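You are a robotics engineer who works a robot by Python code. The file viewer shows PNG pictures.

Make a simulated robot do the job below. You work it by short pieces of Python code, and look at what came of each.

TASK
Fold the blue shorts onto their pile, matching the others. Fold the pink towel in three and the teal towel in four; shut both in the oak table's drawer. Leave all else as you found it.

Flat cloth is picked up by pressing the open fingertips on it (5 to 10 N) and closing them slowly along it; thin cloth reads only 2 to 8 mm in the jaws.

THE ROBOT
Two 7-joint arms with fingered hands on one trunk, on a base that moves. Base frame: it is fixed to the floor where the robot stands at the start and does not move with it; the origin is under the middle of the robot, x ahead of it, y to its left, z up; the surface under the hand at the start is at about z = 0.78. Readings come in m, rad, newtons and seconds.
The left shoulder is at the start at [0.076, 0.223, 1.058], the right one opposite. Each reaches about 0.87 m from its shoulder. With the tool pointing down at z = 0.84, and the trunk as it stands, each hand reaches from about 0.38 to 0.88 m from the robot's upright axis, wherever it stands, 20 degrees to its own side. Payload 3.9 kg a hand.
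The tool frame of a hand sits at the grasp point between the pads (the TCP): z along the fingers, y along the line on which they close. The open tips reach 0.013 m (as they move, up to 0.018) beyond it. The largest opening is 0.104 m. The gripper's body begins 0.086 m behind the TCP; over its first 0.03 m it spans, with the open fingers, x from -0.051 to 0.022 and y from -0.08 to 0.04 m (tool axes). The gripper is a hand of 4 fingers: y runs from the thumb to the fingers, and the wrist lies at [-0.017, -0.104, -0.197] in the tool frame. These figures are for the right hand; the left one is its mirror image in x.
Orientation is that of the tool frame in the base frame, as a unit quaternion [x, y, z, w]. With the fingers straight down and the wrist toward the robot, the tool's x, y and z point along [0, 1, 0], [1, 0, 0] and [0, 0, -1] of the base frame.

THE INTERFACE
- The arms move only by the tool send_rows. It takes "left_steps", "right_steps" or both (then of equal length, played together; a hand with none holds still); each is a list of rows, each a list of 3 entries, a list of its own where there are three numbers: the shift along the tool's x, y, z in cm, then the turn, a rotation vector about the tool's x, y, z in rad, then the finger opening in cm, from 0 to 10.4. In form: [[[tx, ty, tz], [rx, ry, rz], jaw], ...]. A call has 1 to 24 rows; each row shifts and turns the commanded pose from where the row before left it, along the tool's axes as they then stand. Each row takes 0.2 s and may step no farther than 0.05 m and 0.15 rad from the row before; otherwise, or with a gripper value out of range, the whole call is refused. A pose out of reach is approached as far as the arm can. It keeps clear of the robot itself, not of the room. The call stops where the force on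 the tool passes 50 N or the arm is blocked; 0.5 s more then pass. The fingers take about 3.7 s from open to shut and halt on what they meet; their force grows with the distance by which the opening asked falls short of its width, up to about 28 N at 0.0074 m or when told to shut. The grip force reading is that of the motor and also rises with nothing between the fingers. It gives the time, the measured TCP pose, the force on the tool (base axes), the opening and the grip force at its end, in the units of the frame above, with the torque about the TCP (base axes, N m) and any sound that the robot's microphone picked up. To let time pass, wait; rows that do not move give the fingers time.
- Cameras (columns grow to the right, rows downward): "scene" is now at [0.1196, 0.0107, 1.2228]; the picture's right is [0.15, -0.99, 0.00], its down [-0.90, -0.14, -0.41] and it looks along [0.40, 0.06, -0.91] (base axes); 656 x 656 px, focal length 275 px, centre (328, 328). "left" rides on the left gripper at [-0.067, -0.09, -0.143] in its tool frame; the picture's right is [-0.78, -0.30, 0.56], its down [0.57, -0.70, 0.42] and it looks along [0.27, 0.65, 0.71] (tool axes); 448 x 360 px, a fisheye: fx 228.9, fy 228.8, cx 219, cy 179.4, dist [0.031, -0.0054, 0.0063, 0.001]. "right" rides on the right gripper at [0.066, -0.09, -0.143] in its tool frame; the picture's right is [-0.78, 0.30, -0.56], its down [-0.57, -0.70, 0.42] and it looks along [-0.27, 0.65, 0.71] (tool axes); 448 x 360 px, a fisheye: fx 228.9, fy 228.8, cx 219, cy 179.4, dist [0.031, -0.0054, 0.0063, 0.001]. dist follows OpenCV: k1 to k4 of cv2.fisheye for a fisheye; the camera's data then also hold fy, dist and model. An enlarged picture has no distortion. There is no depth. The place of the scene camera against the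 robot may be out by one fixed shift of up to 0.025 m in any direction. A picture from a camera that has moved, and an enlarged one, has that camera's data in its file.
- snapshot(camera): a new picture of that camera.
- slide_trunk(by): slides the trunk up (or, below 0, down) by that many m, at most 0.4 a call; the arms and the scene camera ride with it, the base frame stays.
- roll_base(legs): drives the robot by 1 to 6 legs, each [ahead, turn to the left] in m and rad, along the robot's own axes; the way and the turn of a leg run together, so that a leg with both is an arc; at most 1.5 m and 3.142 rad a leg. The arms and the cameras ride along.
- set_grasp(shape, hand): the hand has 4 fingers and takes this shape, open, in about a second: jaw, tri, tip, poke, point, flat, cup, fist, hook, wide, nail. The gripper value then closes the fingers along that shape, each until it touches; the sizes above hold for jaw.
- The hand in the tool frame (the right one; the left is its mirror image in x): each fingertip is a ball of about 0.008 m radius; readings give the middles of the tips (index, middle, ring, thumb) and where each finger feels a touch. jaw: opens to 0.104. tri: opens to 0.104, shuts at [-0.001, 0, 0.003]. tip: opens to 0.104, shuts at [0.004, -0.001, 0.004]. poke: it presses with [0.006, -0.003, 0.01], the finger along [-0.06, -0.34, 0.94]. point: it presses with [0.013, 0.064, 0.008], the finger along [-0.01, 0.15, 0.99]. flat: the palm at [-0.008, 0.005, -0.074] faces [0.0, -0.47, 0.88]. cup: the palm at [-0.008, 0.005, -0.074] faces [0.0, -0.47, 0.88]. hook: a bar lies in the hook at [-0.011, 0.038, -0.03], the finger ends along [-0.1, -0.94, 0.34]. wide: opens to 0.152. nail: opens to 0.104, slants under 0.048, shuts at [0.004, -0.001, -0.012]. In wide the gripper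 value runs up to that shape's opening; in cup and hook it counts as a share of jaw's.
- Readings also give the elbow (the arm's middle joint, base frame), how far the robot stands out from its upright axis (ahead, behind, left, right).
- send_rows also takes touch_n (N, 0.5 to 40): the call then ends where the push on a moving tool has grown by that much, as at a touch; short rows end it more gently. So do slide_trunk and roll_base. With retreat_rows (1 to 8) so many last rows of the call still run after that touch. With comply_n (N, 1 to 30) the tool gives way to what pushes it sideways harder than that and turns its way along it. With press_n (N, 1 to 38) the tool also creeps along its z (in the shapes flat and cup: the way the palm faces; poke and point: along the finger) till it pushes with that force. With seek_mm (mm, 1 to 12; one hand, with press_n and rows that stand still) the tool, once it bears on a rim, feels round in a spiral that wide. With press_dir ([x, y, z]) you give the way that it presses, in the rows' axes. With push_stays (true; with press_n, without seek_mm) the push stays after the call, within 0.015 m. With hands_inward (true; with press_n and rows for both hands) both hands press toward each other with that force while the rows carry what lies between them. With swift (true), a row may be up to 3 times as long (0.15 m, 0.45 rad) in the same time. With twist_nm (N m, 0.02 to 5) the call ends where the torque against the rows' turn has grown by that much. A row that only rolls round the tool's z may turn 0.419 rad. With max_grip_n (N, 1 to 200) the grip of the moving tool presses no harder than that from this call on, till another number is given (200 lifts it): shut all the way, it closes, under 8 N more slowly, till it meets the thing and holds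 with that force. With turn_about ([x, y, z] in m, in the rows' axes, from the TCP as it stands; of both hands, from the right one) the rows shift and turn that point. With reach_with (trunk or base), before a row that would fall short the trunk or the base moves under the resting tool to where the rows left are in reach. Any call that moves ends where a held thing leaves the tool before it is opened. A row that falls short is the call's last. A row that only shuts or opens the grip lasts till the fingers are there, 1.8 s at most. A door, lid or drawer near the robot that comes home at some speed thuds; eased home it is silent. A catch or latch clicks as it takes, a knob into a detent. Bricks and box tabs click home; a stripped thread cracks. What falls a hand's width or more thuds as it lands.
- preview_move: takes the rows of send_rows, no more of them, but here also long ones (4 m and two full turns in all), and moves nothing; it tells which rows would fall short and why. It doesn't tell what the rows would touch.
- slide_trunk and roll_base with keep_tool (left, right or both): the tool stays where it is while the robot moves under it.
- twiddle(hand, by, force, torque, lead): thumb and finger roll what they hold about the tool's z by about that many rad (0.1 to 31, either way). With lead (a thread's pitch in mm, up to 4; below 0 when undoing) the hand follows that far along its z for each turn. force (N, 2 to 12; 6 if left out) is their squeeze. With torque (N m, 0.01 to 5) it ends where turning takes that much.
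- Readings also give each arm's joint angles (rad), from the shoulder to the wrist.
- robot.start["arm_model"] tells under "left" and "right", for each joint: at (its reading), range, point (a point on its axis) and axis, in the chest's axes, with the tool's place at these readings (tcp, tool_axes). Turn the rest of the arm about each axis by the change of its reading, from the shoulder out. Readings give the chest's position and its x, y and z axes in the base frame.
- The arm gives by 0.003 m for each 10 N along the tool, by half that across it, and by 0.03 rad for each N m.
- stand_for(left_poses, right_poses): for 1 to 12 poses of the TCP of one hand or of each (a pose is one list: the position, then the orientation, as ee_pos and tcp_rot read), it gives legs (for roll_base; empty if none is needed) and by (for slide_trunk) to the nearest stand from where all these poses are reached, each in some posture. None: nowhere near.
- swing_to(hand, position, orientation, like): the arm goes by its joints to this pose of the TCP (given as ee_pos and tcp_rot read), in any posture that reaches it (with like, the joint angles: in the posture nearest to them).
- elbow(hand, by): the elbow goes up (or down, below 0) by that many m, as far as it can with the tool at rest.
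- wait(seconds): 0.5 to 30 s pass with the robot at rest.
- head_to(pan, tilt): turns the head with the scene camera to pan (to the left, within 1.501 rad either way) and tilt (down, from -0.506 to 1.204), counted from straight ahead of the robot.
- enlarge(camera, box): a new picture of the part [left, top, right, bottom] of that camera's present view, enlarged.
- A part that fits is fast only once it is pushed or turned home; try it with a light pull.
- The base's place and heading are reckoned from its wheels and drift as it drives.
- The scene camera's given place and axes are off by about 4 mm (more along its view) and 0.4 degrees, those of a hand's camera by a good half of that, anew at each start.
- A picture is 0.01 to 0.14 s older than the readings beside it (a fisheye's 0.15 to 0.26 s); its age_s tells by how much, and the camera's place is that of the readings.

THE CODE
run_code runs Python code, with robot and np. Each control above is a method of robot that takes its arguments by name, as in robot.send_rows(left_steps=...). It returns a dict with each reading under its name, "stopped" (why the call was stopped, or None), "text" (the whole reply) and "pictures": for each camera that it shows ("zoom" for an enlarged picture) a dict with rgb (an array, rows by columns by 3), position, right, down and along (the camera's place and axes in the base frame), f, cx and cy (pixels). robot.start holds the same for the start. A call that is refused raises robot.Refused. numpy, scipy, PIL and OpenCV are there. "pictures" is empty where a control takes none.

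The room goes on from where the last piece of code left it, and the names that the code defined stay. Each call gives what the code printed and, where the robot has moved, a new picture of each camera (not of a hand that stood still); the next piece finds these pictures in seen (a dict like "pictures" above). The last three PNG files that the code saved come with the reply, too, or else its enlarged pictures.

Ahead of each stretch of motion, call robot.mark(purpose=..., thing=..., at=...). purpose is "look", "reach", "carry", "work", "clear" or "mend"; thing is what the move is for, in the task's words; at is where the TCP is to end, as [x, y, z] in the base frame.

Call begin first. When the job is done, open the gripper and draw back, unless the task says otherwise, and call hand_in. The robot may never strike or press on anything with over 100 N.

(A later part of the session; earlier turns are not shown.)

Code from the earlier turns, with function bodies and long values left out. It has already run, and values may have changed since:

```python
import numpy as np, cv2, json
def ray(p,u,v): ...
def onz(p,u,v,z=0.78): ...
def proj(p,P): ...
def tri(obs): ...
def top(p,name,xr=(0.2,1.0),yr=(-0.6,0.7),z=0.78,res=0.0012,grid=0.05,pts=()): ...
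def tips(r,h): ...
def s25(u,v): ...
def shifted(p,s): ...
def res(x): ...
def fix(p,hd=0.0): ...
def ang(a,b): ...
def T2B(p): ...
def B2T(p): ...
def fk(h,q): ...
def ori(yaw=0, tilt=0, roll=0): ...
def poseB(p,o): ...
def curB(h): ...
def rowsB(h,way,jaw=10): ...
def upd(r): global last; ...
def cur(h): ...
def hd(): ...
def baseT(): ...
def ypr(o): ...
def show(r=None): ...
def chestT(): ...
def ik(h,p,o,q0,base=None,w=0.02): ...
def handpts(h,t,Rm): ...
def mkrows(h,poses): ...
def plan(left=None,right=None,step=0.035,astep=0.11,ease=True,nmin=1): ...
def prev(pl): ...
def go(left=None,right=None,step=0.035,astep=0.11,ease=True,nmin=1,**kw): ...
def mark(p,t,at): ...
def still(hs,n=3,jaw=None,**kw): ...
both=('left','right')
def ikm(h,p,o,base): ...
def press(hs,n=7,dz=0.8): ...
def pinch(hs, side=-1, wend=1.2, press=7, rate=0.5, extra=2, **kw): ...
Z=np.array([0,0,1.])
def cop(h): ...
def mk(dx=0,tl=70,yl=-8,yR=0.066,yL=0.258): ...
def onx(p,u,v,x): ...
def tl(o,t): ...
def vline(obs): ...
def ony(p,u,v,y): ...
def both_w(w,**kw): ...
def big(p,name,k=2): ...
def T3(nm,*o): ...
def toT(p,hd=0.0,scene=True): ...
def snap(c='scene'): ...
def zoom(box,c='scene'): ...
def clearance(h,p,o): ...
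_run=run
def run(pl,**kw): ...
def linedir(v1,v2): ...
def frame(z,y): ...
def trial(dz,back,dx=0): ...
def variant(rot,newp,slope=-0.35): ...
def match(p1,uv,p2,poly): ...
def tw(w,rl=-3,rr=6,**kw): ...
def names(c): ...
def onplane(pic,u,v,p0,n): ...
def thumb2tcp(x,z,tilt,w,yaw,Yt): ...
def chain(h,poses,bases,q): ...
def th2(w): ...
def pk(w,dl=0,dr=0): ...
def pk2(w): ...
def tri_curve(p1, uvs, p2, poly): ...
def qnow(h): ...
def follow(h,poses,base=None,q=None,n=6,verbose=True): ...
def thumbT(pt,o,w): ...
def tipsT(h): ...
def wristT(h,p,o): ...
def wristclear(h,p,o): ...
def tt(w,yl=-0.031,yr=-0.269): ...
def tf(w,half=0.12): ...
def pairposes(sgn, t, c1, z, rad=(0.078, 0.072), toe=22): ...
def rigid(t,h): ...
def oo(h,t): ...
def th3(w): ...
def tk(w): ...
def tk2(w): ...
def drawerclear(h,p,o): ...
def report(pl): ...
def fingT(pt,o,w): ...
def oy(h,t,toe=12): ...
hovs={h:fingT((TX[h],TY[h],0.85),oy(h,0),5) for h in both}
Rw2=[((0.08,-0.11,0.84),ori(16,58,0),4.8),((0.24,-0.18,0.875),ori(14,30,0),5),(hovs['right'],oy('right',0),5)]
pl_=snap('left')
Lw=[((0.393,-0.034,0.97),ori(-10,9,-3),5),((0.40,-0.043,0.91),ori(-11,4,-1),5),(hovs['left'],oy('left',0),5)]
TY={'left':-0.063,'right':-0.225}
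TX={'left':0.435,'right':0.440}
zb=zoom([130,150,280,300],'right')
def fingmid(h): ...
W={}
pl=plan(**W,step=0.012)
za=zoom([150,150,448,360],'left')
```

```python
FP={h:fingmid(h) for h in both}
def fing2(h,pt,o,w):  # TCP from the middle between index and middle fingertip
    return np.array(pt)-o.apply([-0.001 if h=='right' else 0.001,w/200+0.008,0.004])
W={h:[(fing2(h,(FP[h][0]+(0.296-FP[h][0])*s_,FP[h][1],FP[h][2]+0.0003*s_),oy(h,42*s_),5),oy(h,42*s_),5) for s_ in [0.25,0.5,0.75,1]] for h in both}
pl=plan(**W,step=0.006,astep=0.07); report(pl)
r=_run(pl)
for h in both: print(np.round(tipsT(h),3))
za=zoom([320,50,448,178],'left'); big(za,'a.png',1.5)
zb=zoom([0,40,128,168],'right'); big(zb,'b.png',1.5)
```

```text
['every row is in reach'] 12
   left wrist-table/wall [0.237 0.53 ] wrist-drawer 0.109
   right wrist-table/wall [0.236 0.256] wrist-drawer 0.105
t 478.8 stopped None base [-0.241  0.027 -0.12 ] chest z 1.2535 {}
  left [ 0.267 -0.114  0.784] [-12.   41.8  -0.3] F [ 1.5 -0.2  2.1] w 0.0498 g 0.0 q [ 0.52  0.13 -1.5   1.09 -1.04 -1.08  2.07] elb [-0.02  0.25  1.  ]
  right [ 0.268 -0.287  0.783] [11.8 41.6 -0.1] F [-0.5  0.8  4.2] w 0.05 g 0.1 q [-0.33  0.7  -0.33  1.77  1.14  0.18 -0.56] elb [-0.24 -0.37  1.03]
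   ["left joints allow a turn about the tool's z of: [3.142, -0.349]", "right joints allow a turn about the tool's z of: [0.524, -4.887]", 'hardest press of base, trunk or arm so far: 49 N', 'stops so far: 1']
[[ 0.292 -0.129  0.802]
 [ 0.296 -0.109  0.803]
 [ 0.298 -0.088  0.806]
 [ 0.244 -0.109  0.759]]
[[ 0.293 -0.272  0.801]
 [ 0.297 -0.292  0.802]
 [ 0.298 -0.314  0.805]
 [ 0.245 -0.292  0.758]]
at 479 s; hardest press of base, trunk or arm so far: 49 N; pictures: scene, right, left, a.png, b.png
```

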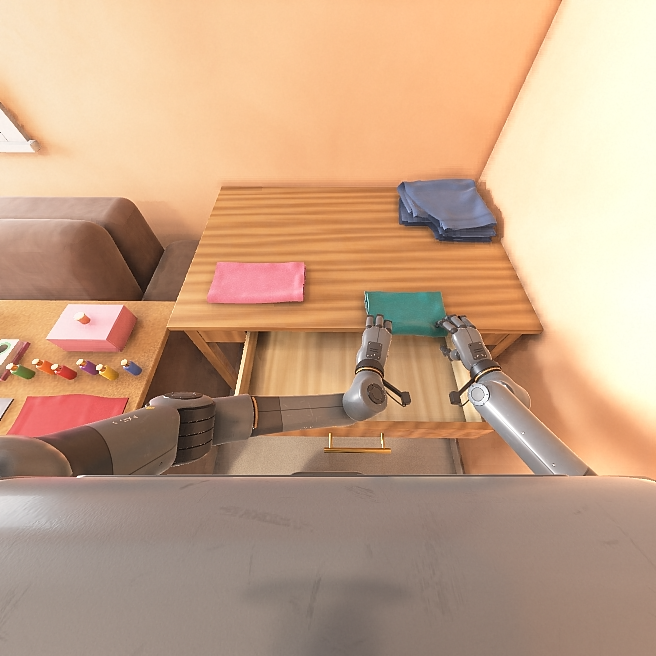

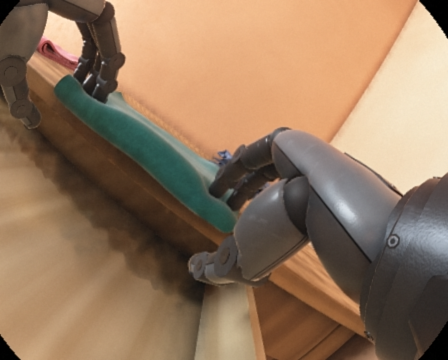

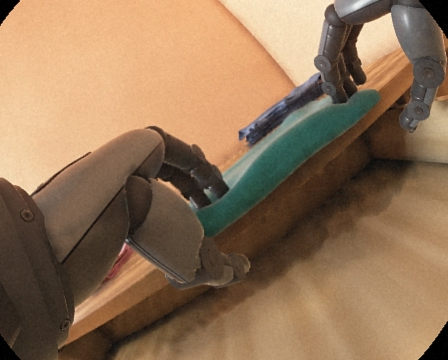

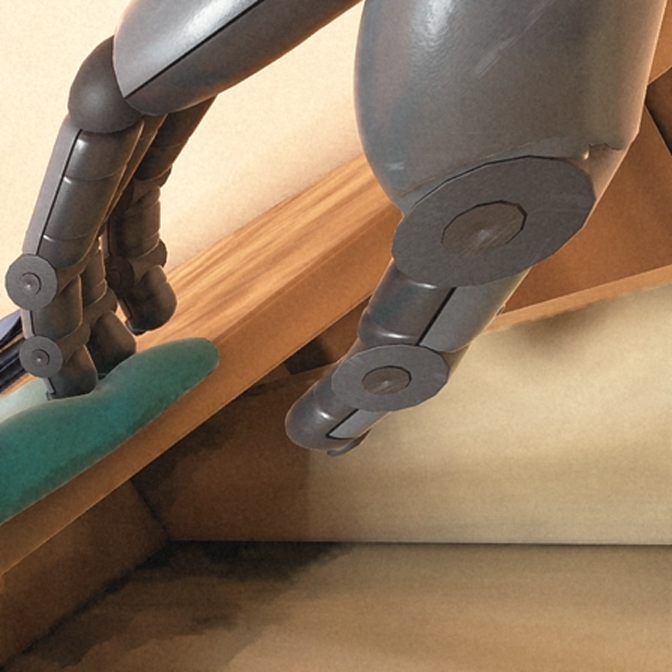

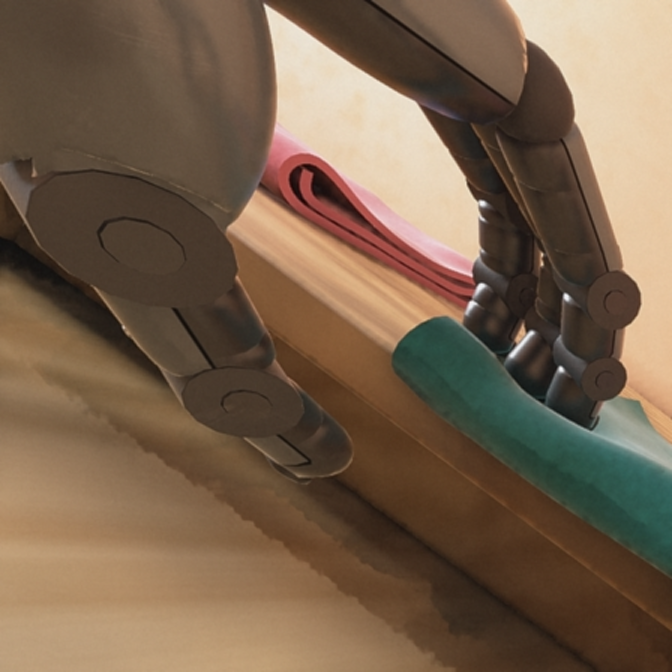

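```python
FP={h:fingmid(h) for h in both}
W={h:[(fing2(h,FP[h]+np.array([0.002,0,0.0008]),oy(h,42),0.9),oy(h,42),0.9)] for h in both}
pl=plan(**W,step=0.0024,ease=False); print(len(pl['left']))
r=_run(pl,quiet=True)
r=still(both,5,0); show()
za=zoom([320,50,448,178],'left'); big(za,'a.png',1.5)
zb=zoom([0,40,128,168],'right'); big(zb,'b.png',1.5)
```

```text
10
t 482.8 stopped None base [-0.241  0.027 -0.12 ] chest z 1.2535 {}
  left [ 0.284 -0.118  0.799] [-12.   41.9  -0.1] F [-0.3 -0.4  3.2] w 0.0064 g 27.9 q [ 0.54  0.12 -1.47  1.09 -1.02 -1.06  2.04] elb [-0.01  0.24  1.  ]
  right [ 0.286 -0.284  0.797] [11.7 41.9 -0.2] F [0.8 1.  3.9] w 0.0094 g 27.7 q [-0.31  0.63 -0.26  1.78  1.13  0.09 -0.6 ] elb [-0.23 -0.36  1.02]
   ["left joints allow a turn about the tool's z of: [3.142, -0.524]", "right joints allow a turn about the tool's z of: [0.349, -5.061]", 'hardest press of base, trunk or arm so far: 49 N', 'stops so far: 1']
at 483 s; hardest press of base, trunk or arm so far: 49 N; pictures: scene, right, left, a.png, b.png
```

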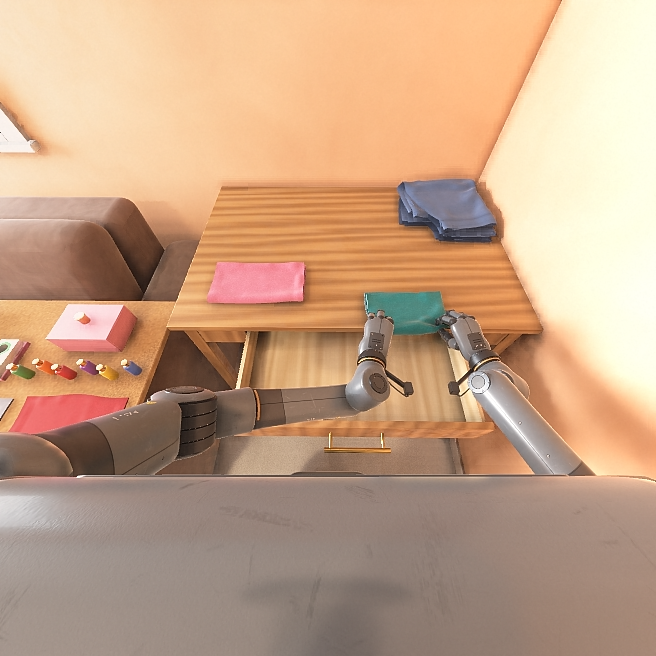

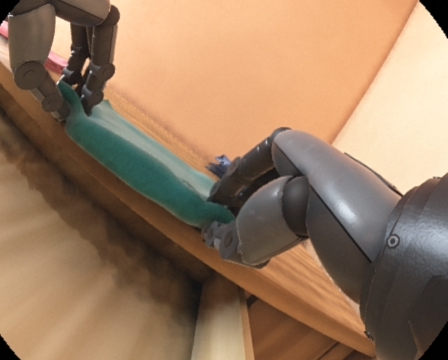

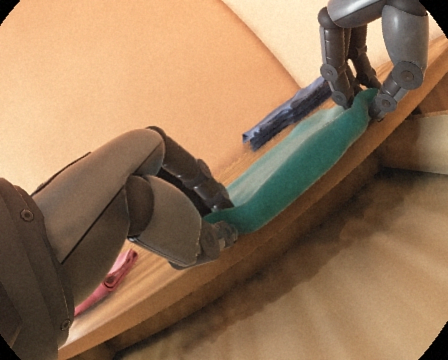

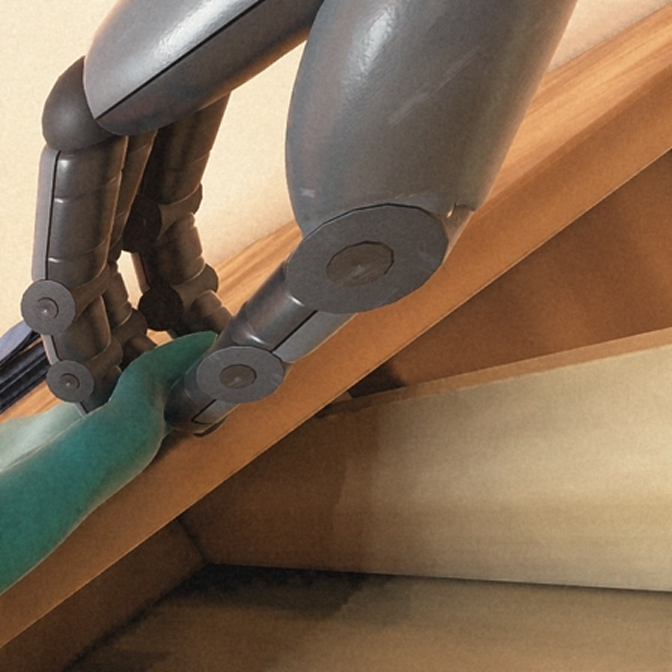

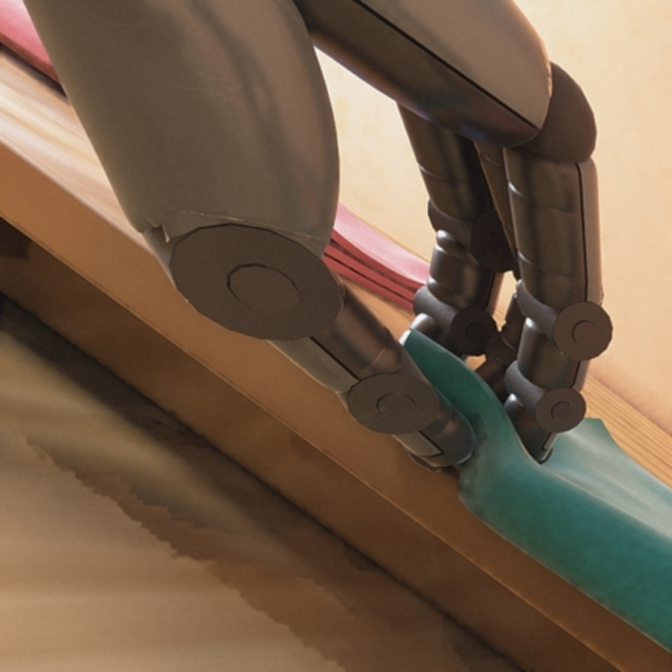

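```python
GY={h:cur(h)[0][1] for h in both}
def dk(w): return {h:[((x,GY[h],z),oy(h,t),j) for x,z,t,j in w] for h in both}
pl=plan(**dk([(0.255,0.804,41,0),(0.222,0.79,36,0),(0.197,0.765,30,0)]),step=0.01); report(pl)
r=_run(pl)
z1=zoom([340,270,500,430]); big(z1,'s.png',1.2)
```

```text
['every row is in reach'] 12
   left wrist-table/wall [0.233 0.541] wrist-drawer 0.126
   right wrist-table/wall [0.231 0.259] wrist-drawer 0.123
t 485.5 stopped None base [-0.241  0.027 -0.12 ] chest z 1.2532 {}
  left [ 0.197 -0.118  0.763] [-12.1  30.1   0.2] F [ 0.5 -0.4 -0.3] w 0.0059 g 27.9 q [ 0.39  0.15 -1.5   1.27 -0.89 -1.13  1.84] elb [-0.05  0.26  0.98]
  right [ 0.196 -0.285  0.762] [12.  30.2  0.5] F [-0.2  0.8  0.2] w 0.007 g 28.6 q [-0.55  0.47 -0.12  1.94  0.96 -0.18 -0.6 ] elb [-0.31 -0.31  1.02]
   ["left joints allow a turn about the tool's z of: [2.793, -0.524]", "right joints allow a turn about the tool's z of: [0.349, -5.061]", 'hardest press of base, trunk or arm so far: 49 N', 'stops so far: 1']
at 486 s; hardest press of base, trunk or arm so far: 49 N; pictures: scene, right, left, s.png
```

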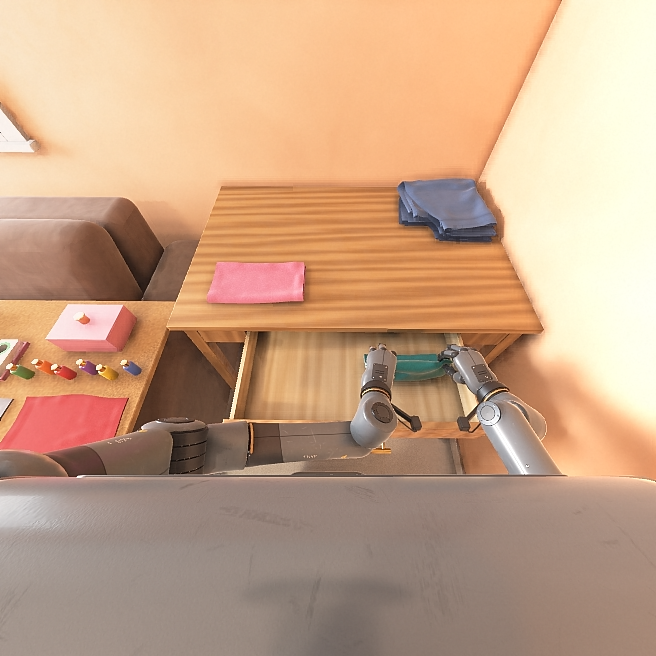

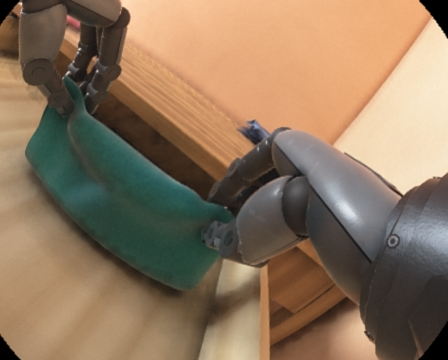

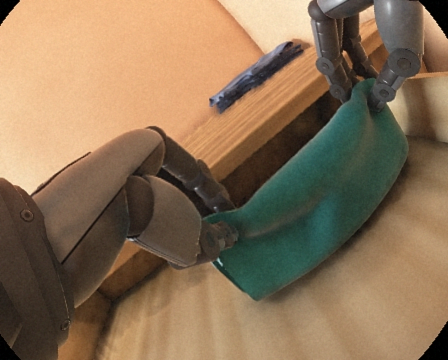

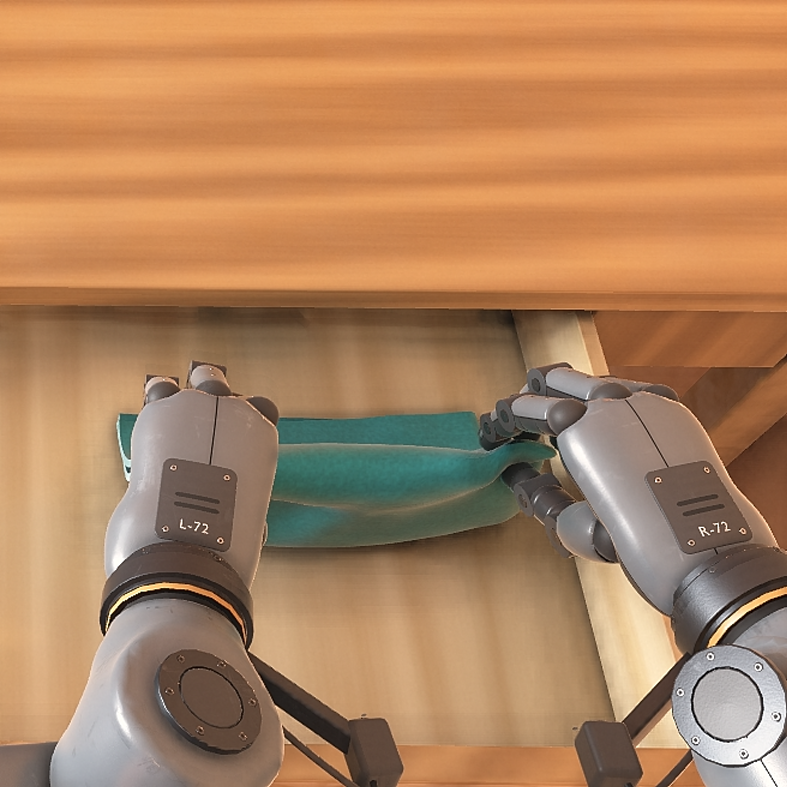

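```python
for u,v in [(118,413),(350,415),(473,412)]: print(np.round(onz(z1,u/1.2,v/1.2,0.685),3),np.round(onz(z1,u/1.2,v/1.2,0.695),3))
for u,v in [(330,546),(490,525)]: print('belly',np.round(onz(z1,u/1.2,v/1.2,0.69),3))
pl_=snap('left'); pr=snap('right'); big(pl_,'a.png',2); big(pr,'b.png',2)
print(np.round(onz(pl_,257,300,0.68),3),np.round(onz(pr,185,291,0.68),3),np.round(onz(pr,26,155,0.68),3),np.round(onz(pl_,330,255,0.68),3))
```

```text
[ 0.269 -0.087  0.685] [ 0.264 -0.086  0.695]
[ 0.267 -0.23   0.685] [ 0.262 -0.226  0.695]
[ 0.269 -0.306  0.685] [ 0.264 -0.301  0.695]
belly [ 0.18  -0.203  0.69 ]
belly [ 0.193 -0.298  0.69 ]
[ 0.186 -0.094  0.68 ] [ 0.2  -0.31  0.68] [ 0.189 -0.093  0.68 ] [ 0.175 -0.172  0.68 ]
at 486 s; hardest press of base, trunk or arm so far: 49 N; pictures: a.png, b.png
```

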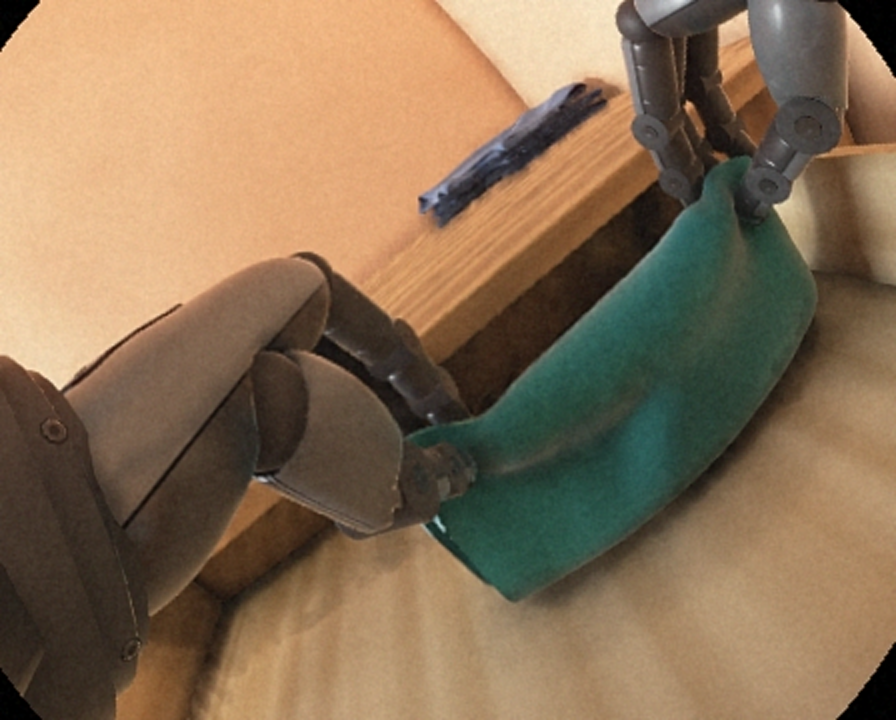

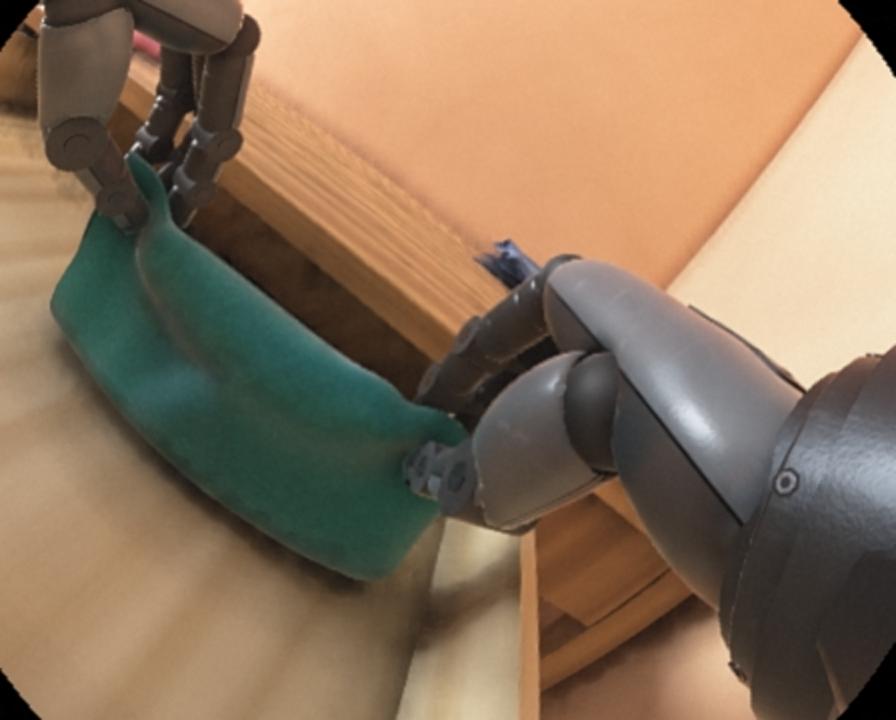

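```python
za=zoom([200,230,300,330],'left'); big(za,'a.png',2)
zb=zoom([140,220,240,320],'right'); big(zb,'b.png',2)
z1=zoom([352,335,402,385]); big(z1,'s.png',1.2)
```

```text
at 486 s; hardest press of base, trunk or arm so far: 49 N; pictures: a.png, b.png, s.png
```

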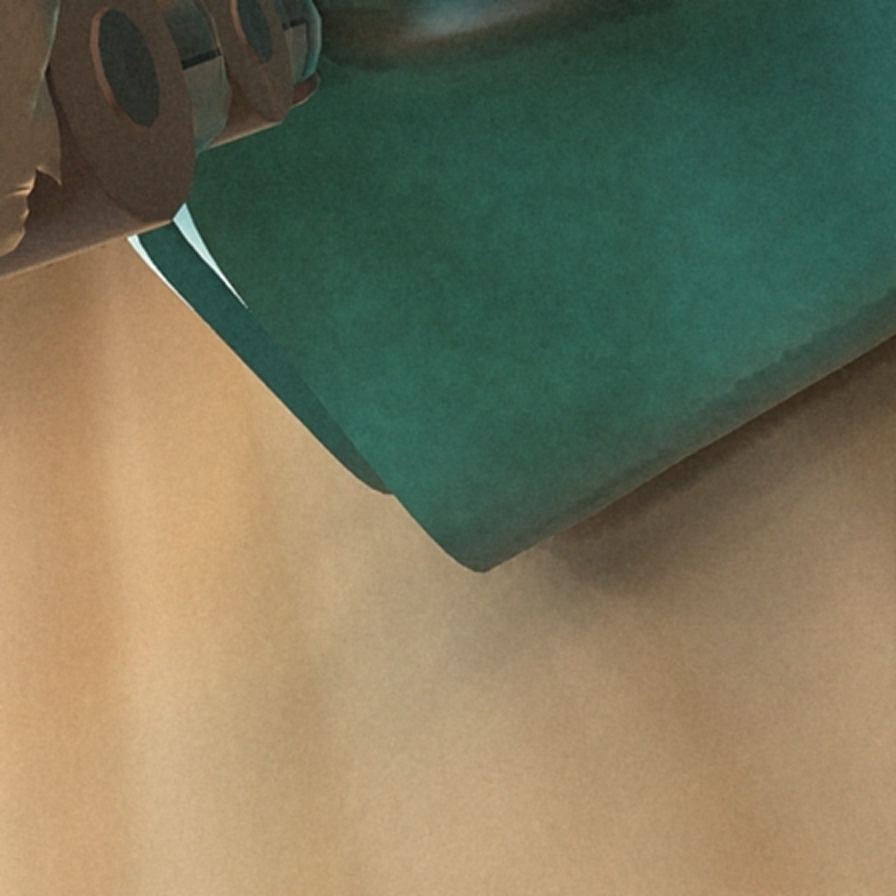

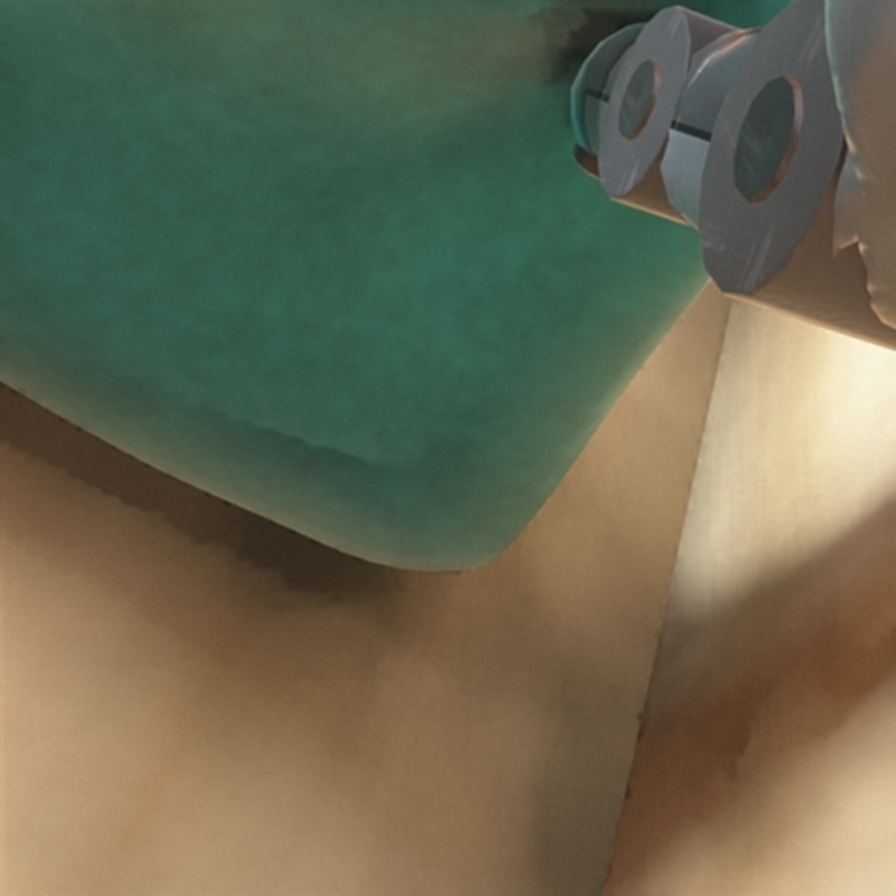

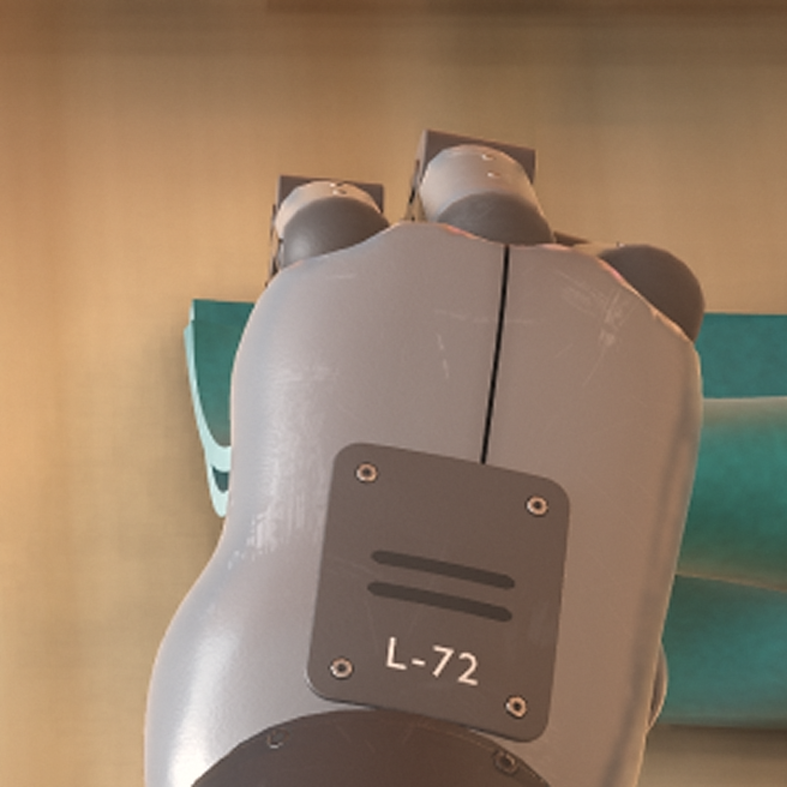

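```python
pl=plan(**dk([(0.168,0.758,27,0),(0.145,0.744,24,0),(0.142,0.725,21,0),(0.148,0.712,16,0)]),step=0.008); report(pl)
r=_run(pl)
z1=zoom([340,290,500,450]); big(z1,'s.png',1.2)
```

```text
['every row is in reach'] 13
   left wrist-table/wall [0.296 0.534] wrist-drawer 0.124
   right wrist-table/wall [0.296 0.261] wrist-drawer 0.124
t 488.6 stopped None base [-0.241  0.027 -0.12 ] chest z 1.2532 {}
  left [ 0.148 -0.118  0.713] [-12.   15.9  -0.1] F [ 0.2 -0.3  0.3] w 0.0054 g 27.8 q [ 0.31  0.11 -1.5   1.28 -0.69 -1.1   1.7 ] elb [-0.08  0.25  0.98]
  right [ 0.148 -0.283  0.712] [12.  15.8 -0.2] F [-0.2  0.4  0.5] w 0.0066 g 28.2 q [-0.58  0.28 -0.06  1.91  0.68 -0.46 -0.52] elb [-0.32 -0.26  1.01]
   ["left joints allow a turn about the tool's z of: [2.793, -0.349]", "right joints allow a turn about the tool's z of: [0.349, -5.236]", 'hardest press of base, trunk or arm so far: 49 N', 'stops so far: 1']
at 489 s; hardest press of base, trunk or arm so far: 49 N; pictures: scene, right, left, s.png
```

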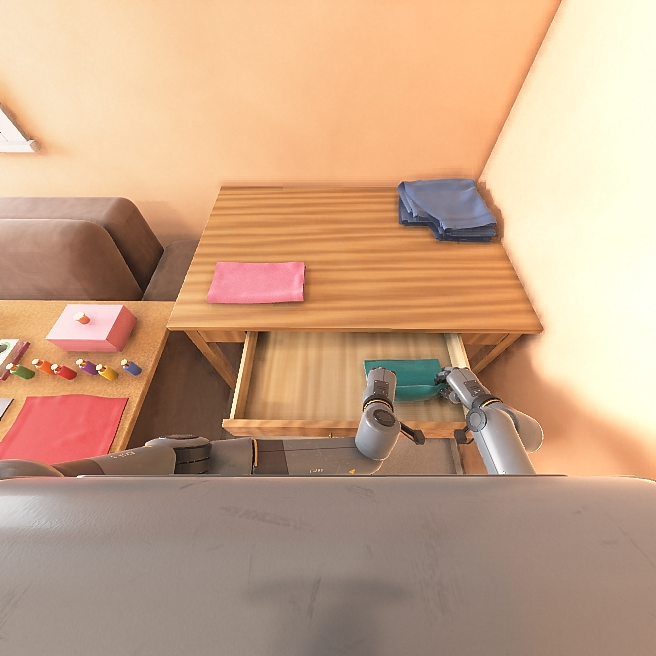

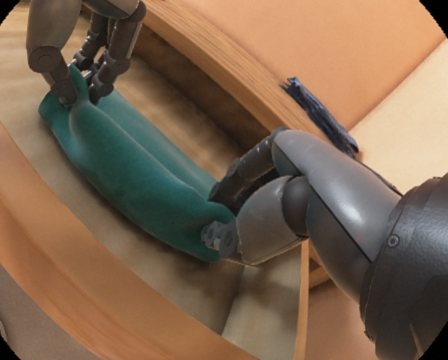

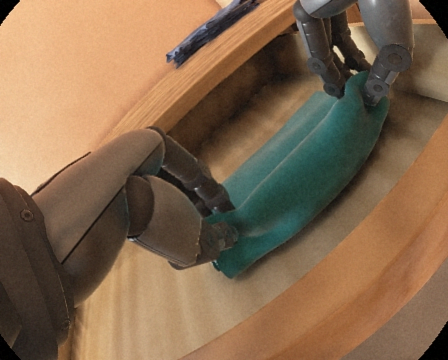

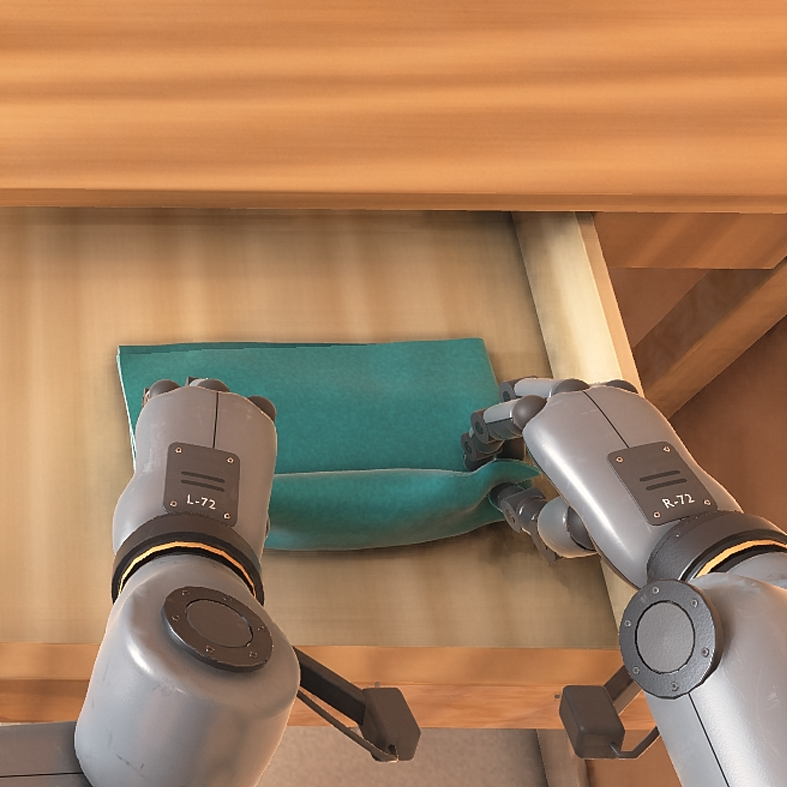

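```python
pl=plan(**dk([(0.134,0.708,15,0),(0.127,0.702,14,0)]),step=0.005); report(pl)
r=_run(pl,touch_n=4)
za=zoom([290,0,448,158],'left'); big(za,'a.png',1.6)
zb=zoom([0,0,158,158],'right'); big(zb,'b.png',1.6)
```

```text
['every row is in reach'] 6
   left wrist-table/wall [0.306 0.532] wrist-drawer 0.125
   right wrist-table/wall [0.306 0.271] wrist-drawer 0.125
t 490.3 stopped None base [-0.24   0.027 -0.12 ] chest z 1.2541 {}
  left [ 0.127 -0.118  0.702] [-11.9  14.1  -0.2] F [ 0.7 -0.4  0.7] w 0.0053 g 28.0 q [ 0.29  0.11 -1.52  1.27 -0.68 -1.11  1.72] elb [-0.08  0.25  0.98]
  right [ 0.127 -0.284  0.702] [11.9 14.1 -0. ] F [-0.1  0.4  0.4] w 0.0065 g 28.1 q [-0.62  0.28 -0.07  1.91  0.68 -0.44 -0.53] elb [-0.33 -0.26  1.01]
   ["left joints allow a turn about the tool's z of: [2.793, -0.349]", "right joints allow a turn about the tool's z of: [0.349, -5.236]", 'hardest press of base, trunk or arm so far: 49 N', 'stops so far: 1']
at 490 s; hardest press of base, trunk or arm so far: 49 N; pictures: scene, right, left, a.png, b.png
```

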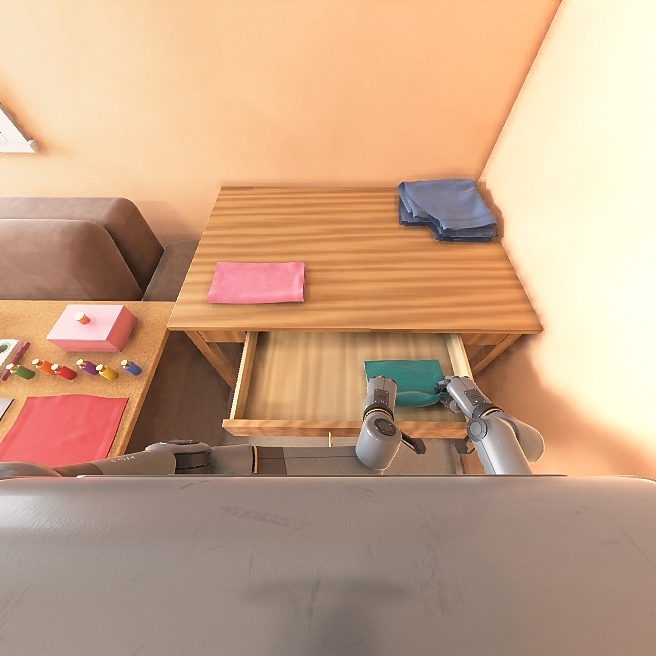

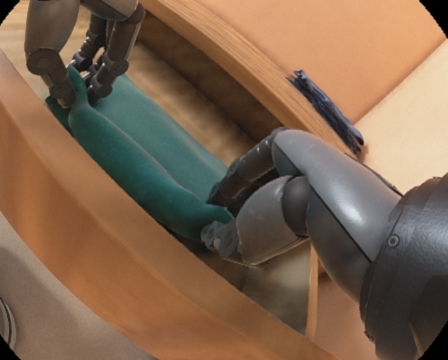

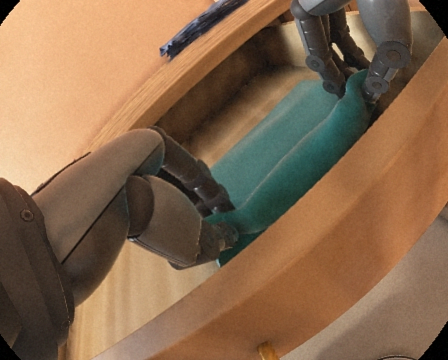

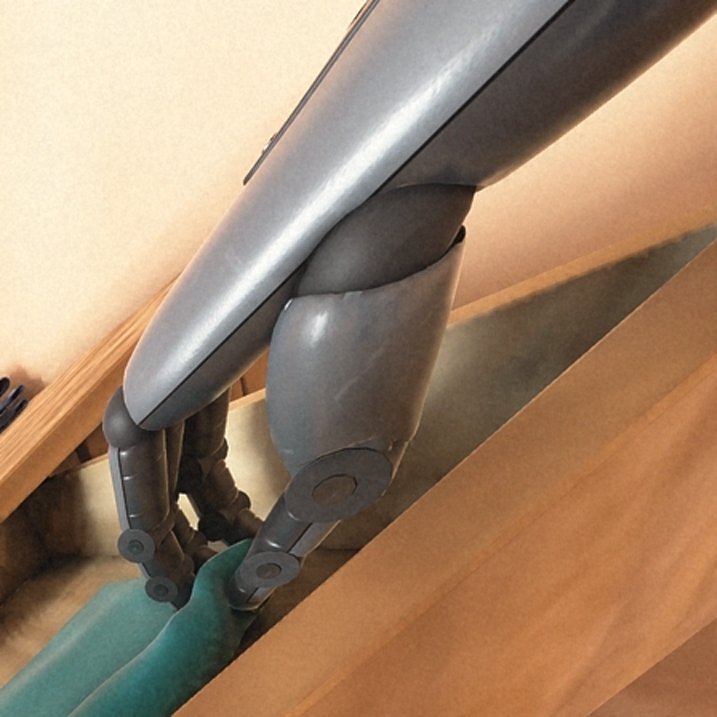

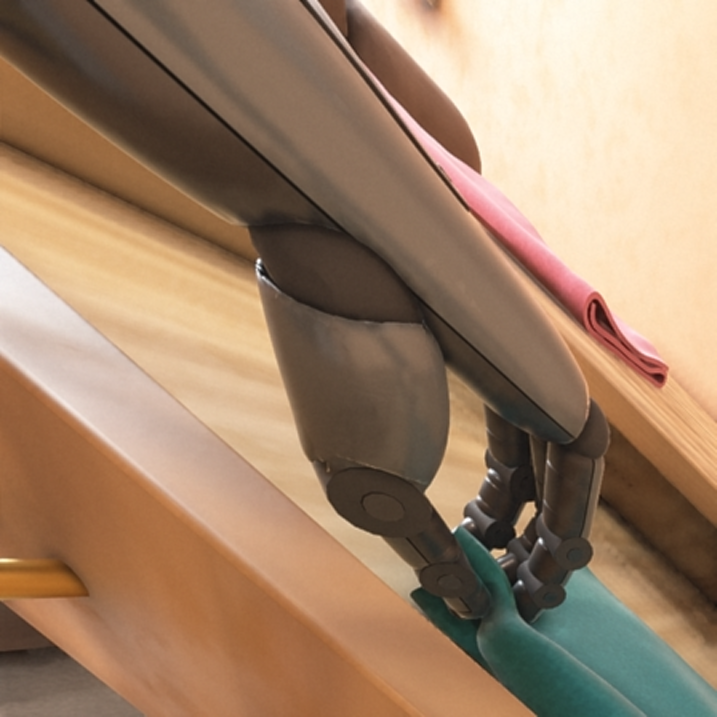

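```python
mark('clear','teal towel',[0.15,-0.283,0.82])
pl=plan(**dk([(0.133,0.704,12,3.8)]),step=0.001,ease=False); print(len(pl['left']))
r=_run(pl,quiet=True)
pl=plan(**dk([(0.133,0.725,11,4.2),(0.14,0.77,10,4.6),(0.165,0.83,10,5)]),step=0.018); report(pl)
r=_run(pl)
z1=zoom([340,310,490,460]); big(z1,'s.png',1.2)
pl_=snap('left'); pr=snap('right'); big(pl_,'a.png',2); big(pr,'b.png',2)
```

```text
7
['every row is in reach'] 9
   left wrist-table/wall [0.31 0.53] wrist-drawer 0.135
   right wrist-table/wall [0.309 0.273] wrist-drawer 0.136
t 494.3 stopped None base [-0.241  0.027 -0.12 ] chest z 1.2537 {}
  left [ 0.165 -0.118  0.83 ] [-11.9   9.8  -0.3] F [ 0.4 -0.  -0.1] w 0.049 g 0.0 q [ 0.36  0.15 -1.35  1.68 -0.41 -1.35  1.34] elb [-0.06  0.26  0.98]
  right [ 0.165 -0.284  0.83 ] [12.  10.2  0.3] F [-0.2 -0.  -0.1] w 0.0492 g 0.1 q [-0.56  0.26  0.02  2.25  0.48 -0.89 -0.27] elb [-0.31 -0.26  1.  ]
   ["left joints allow a turn about the tool's z of: [1.745, -0.349]", "right joints allow a turn about the tool's z of: [0.349, -4.712]", 'hardest press of base, trunk or arm so far: 49 N', 'stops so far: 1']
at 494 s; hardest press of base, trunk or arm so far: 49 N; pictures: scene, right, left, s.png, a.png, b.png
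```

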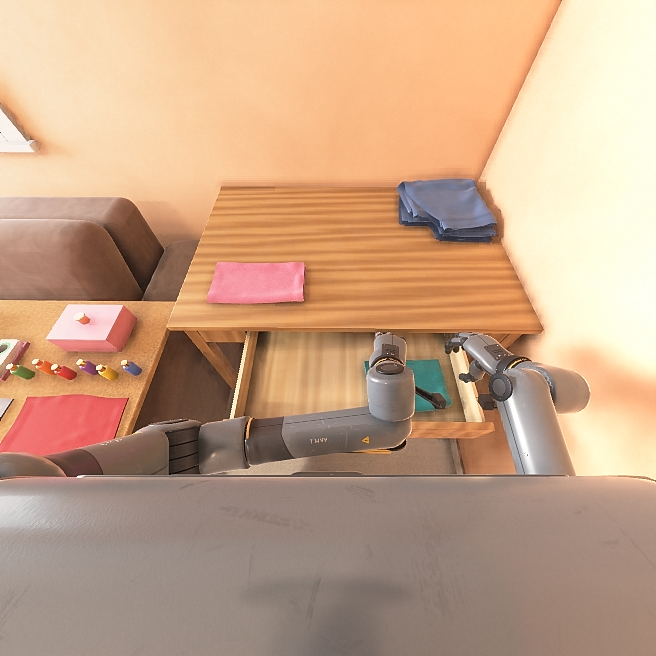

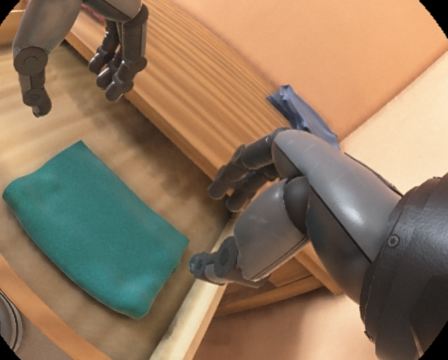

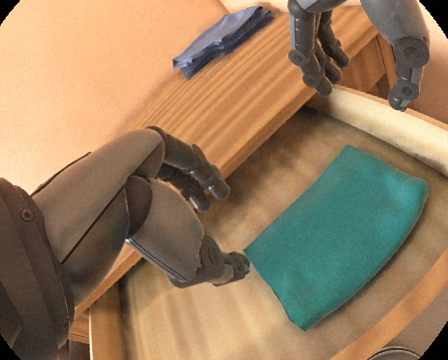

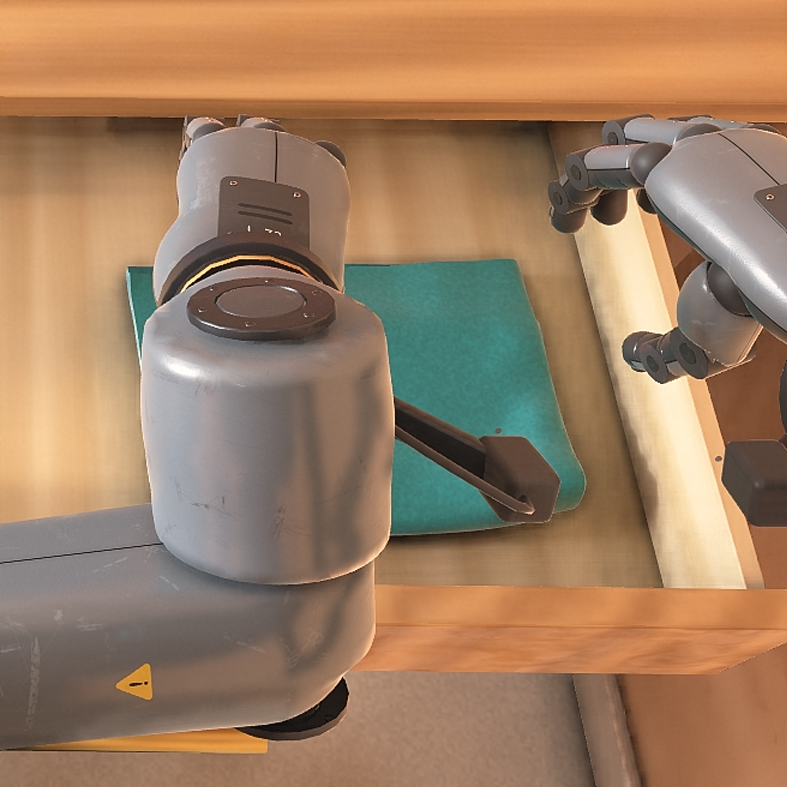

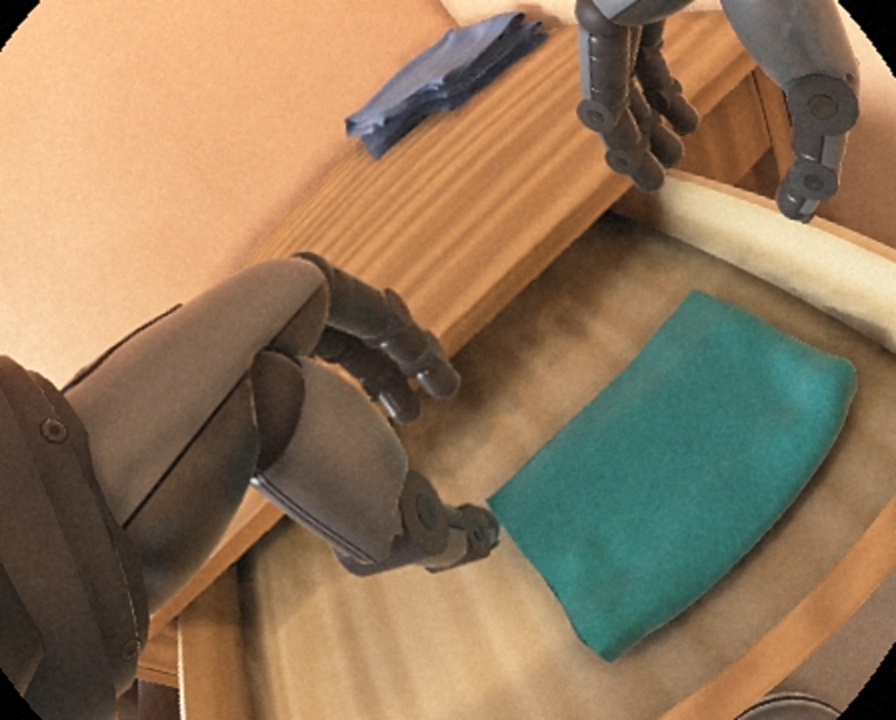

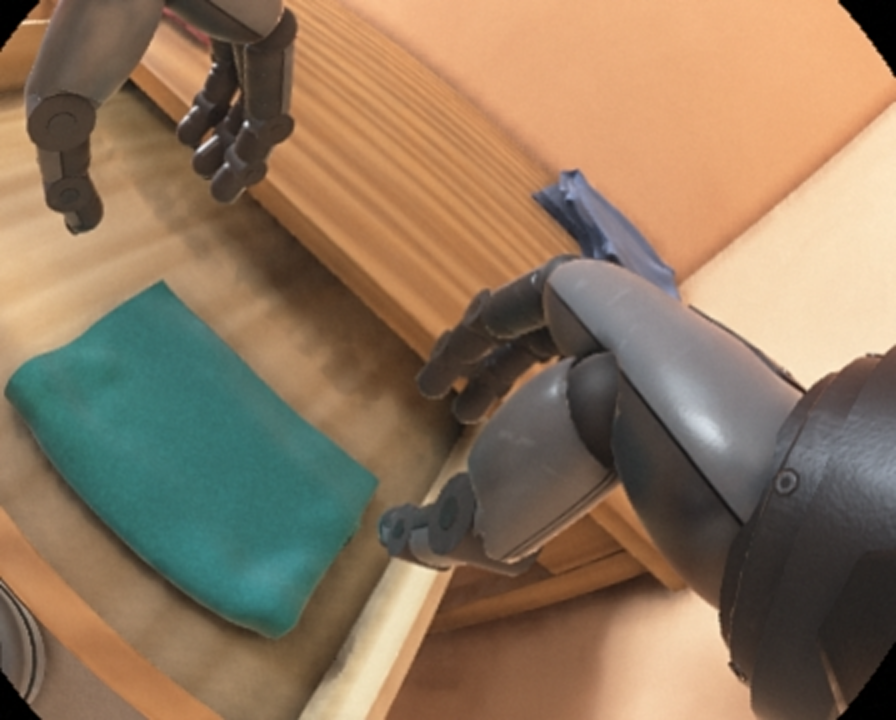

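```python
TY={'left':0.336,'right':0.141}; TX={'left':0.416,'right':0.418}
hovs={h:fingT((TX[h],TY[h],0.85),oy(h,0),5) for h in both}
mark('reach','pink towel folded edge',fingT((TX['right'],TY['right'],0.80),oy('right',0),5))
W={}
for h in both:
    p,o=cur(h)
    W[h]=[(p+(hovs[h]-p)*np.array([0.3,0.18,0])+Z*0.03,oy(h,8),5),(p+(hovs[h]-p)*np.array([0.75,0.65,0])+Z*0.042,oy(h,3),5),(hovs[h],oy(h,0),5)]
    follow(h,[w[:2] for w in W[h]])
pl=plan(**W,step=0.038); report(pl)
r=run(pl)
z1=zoom([215,315,495,445]); top(z1,'t.png',xr=(0.03,0.33),yr=(-0.38,0.28),z=0.688,res=0.0007)
pl_=snap('left'); pr=snap('right'); big(pl_,'a.png',2); big(pr,'b.png',2)
```

```text
l [ 0.231 -0.035  0.86 ] [-12.   8.   0.] err 0.000 0.00 worst 0.000 [ 0.4   0.37 -1.17  1.86 -0.21 -1.3   1.17] elb [-0.04  0.32  1.  ]
   l [0.329 0.182 0.872] [-12.   3.  -0.] err 0.000 0.00 worst 0.000 [ 0.38  0.85 -0.83  1.93  0.33 -1.01  0.87] elb [-0.05  0.45  1.07]
   l [0.384 0.343 0.854] [-12.  -0.   0.] err 0.000 0.00 worst 0.000 [ 0.45  1.05 -0.77  1.63  0.8  -0.75  0.49] elb [-0.04  0.48  1.12]
   r [ 0.231 -0.209  0.86 ] [12.  8. -0.] err 0.000 0.00 worst 0.000 [-0.3   0.15 -0.15  2.18  0.18 -1.09 -0.08] elb [-0.23 -0.23  0.97]
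   r [ 0.331 -0.012  0.872] [12.  3.  0.] err 0.000 0.00 worst 0.000 [ 0.15 -0.14 -0.4   1.7  -0.23 -1.21  0.24] elb [-0.1  -0.14  0.98]
   r [0.386 0.134 0.854] [12. -0.  0.] err 0.000 0.00 worst 0.000 [ 0.57 -0.32 -0.43  1.04 -0.31 -1.08  0.55] elb [-0.01 -0.08  1.04]
['every row is in reach'] 15
   left wrist-table/wall [0.271 0.544] wrist-drawer 0.260
   right wrist-table/wall [0.271 0.285] wrist-drawer 0.259
t 497.9 stopped None base [-0.241  0.027 -0.12 ] chest z 1.2534 {}
  left [0.386 0.342 0.856] [-12.    0.2  -0. ] F [0.4 0.2 0.1] w 0.049 g 0.0 q [ 0.45  1.04 -0.75  1.63  0.79 -0.75  0.49] elb [-0.04  0.48  1.12]
  right [0.385 0.134 0.853] [11.9 -0.1 -0.2] F [-0.1 -0.1  0. ] w 0.0493 g 0.1 q [ 0.81  0.08 -1.02  1.16  0.2  -1.11  0.99] elb [ 0.05 -0.16  1.06]
   ["left joints allow a turn about the tool's z of: [1.571, -1.047]", "right joints allow a turn about the tool's z of: [0.698, -1.396]", 'hardest press of base, trunk or arm so far: 49 N', 'stops so far: 1']
at 498 s; hardest press of base, trunk or arm so far: 49 N; pictures: scene, right, left, t.png, a.png, b.png
```

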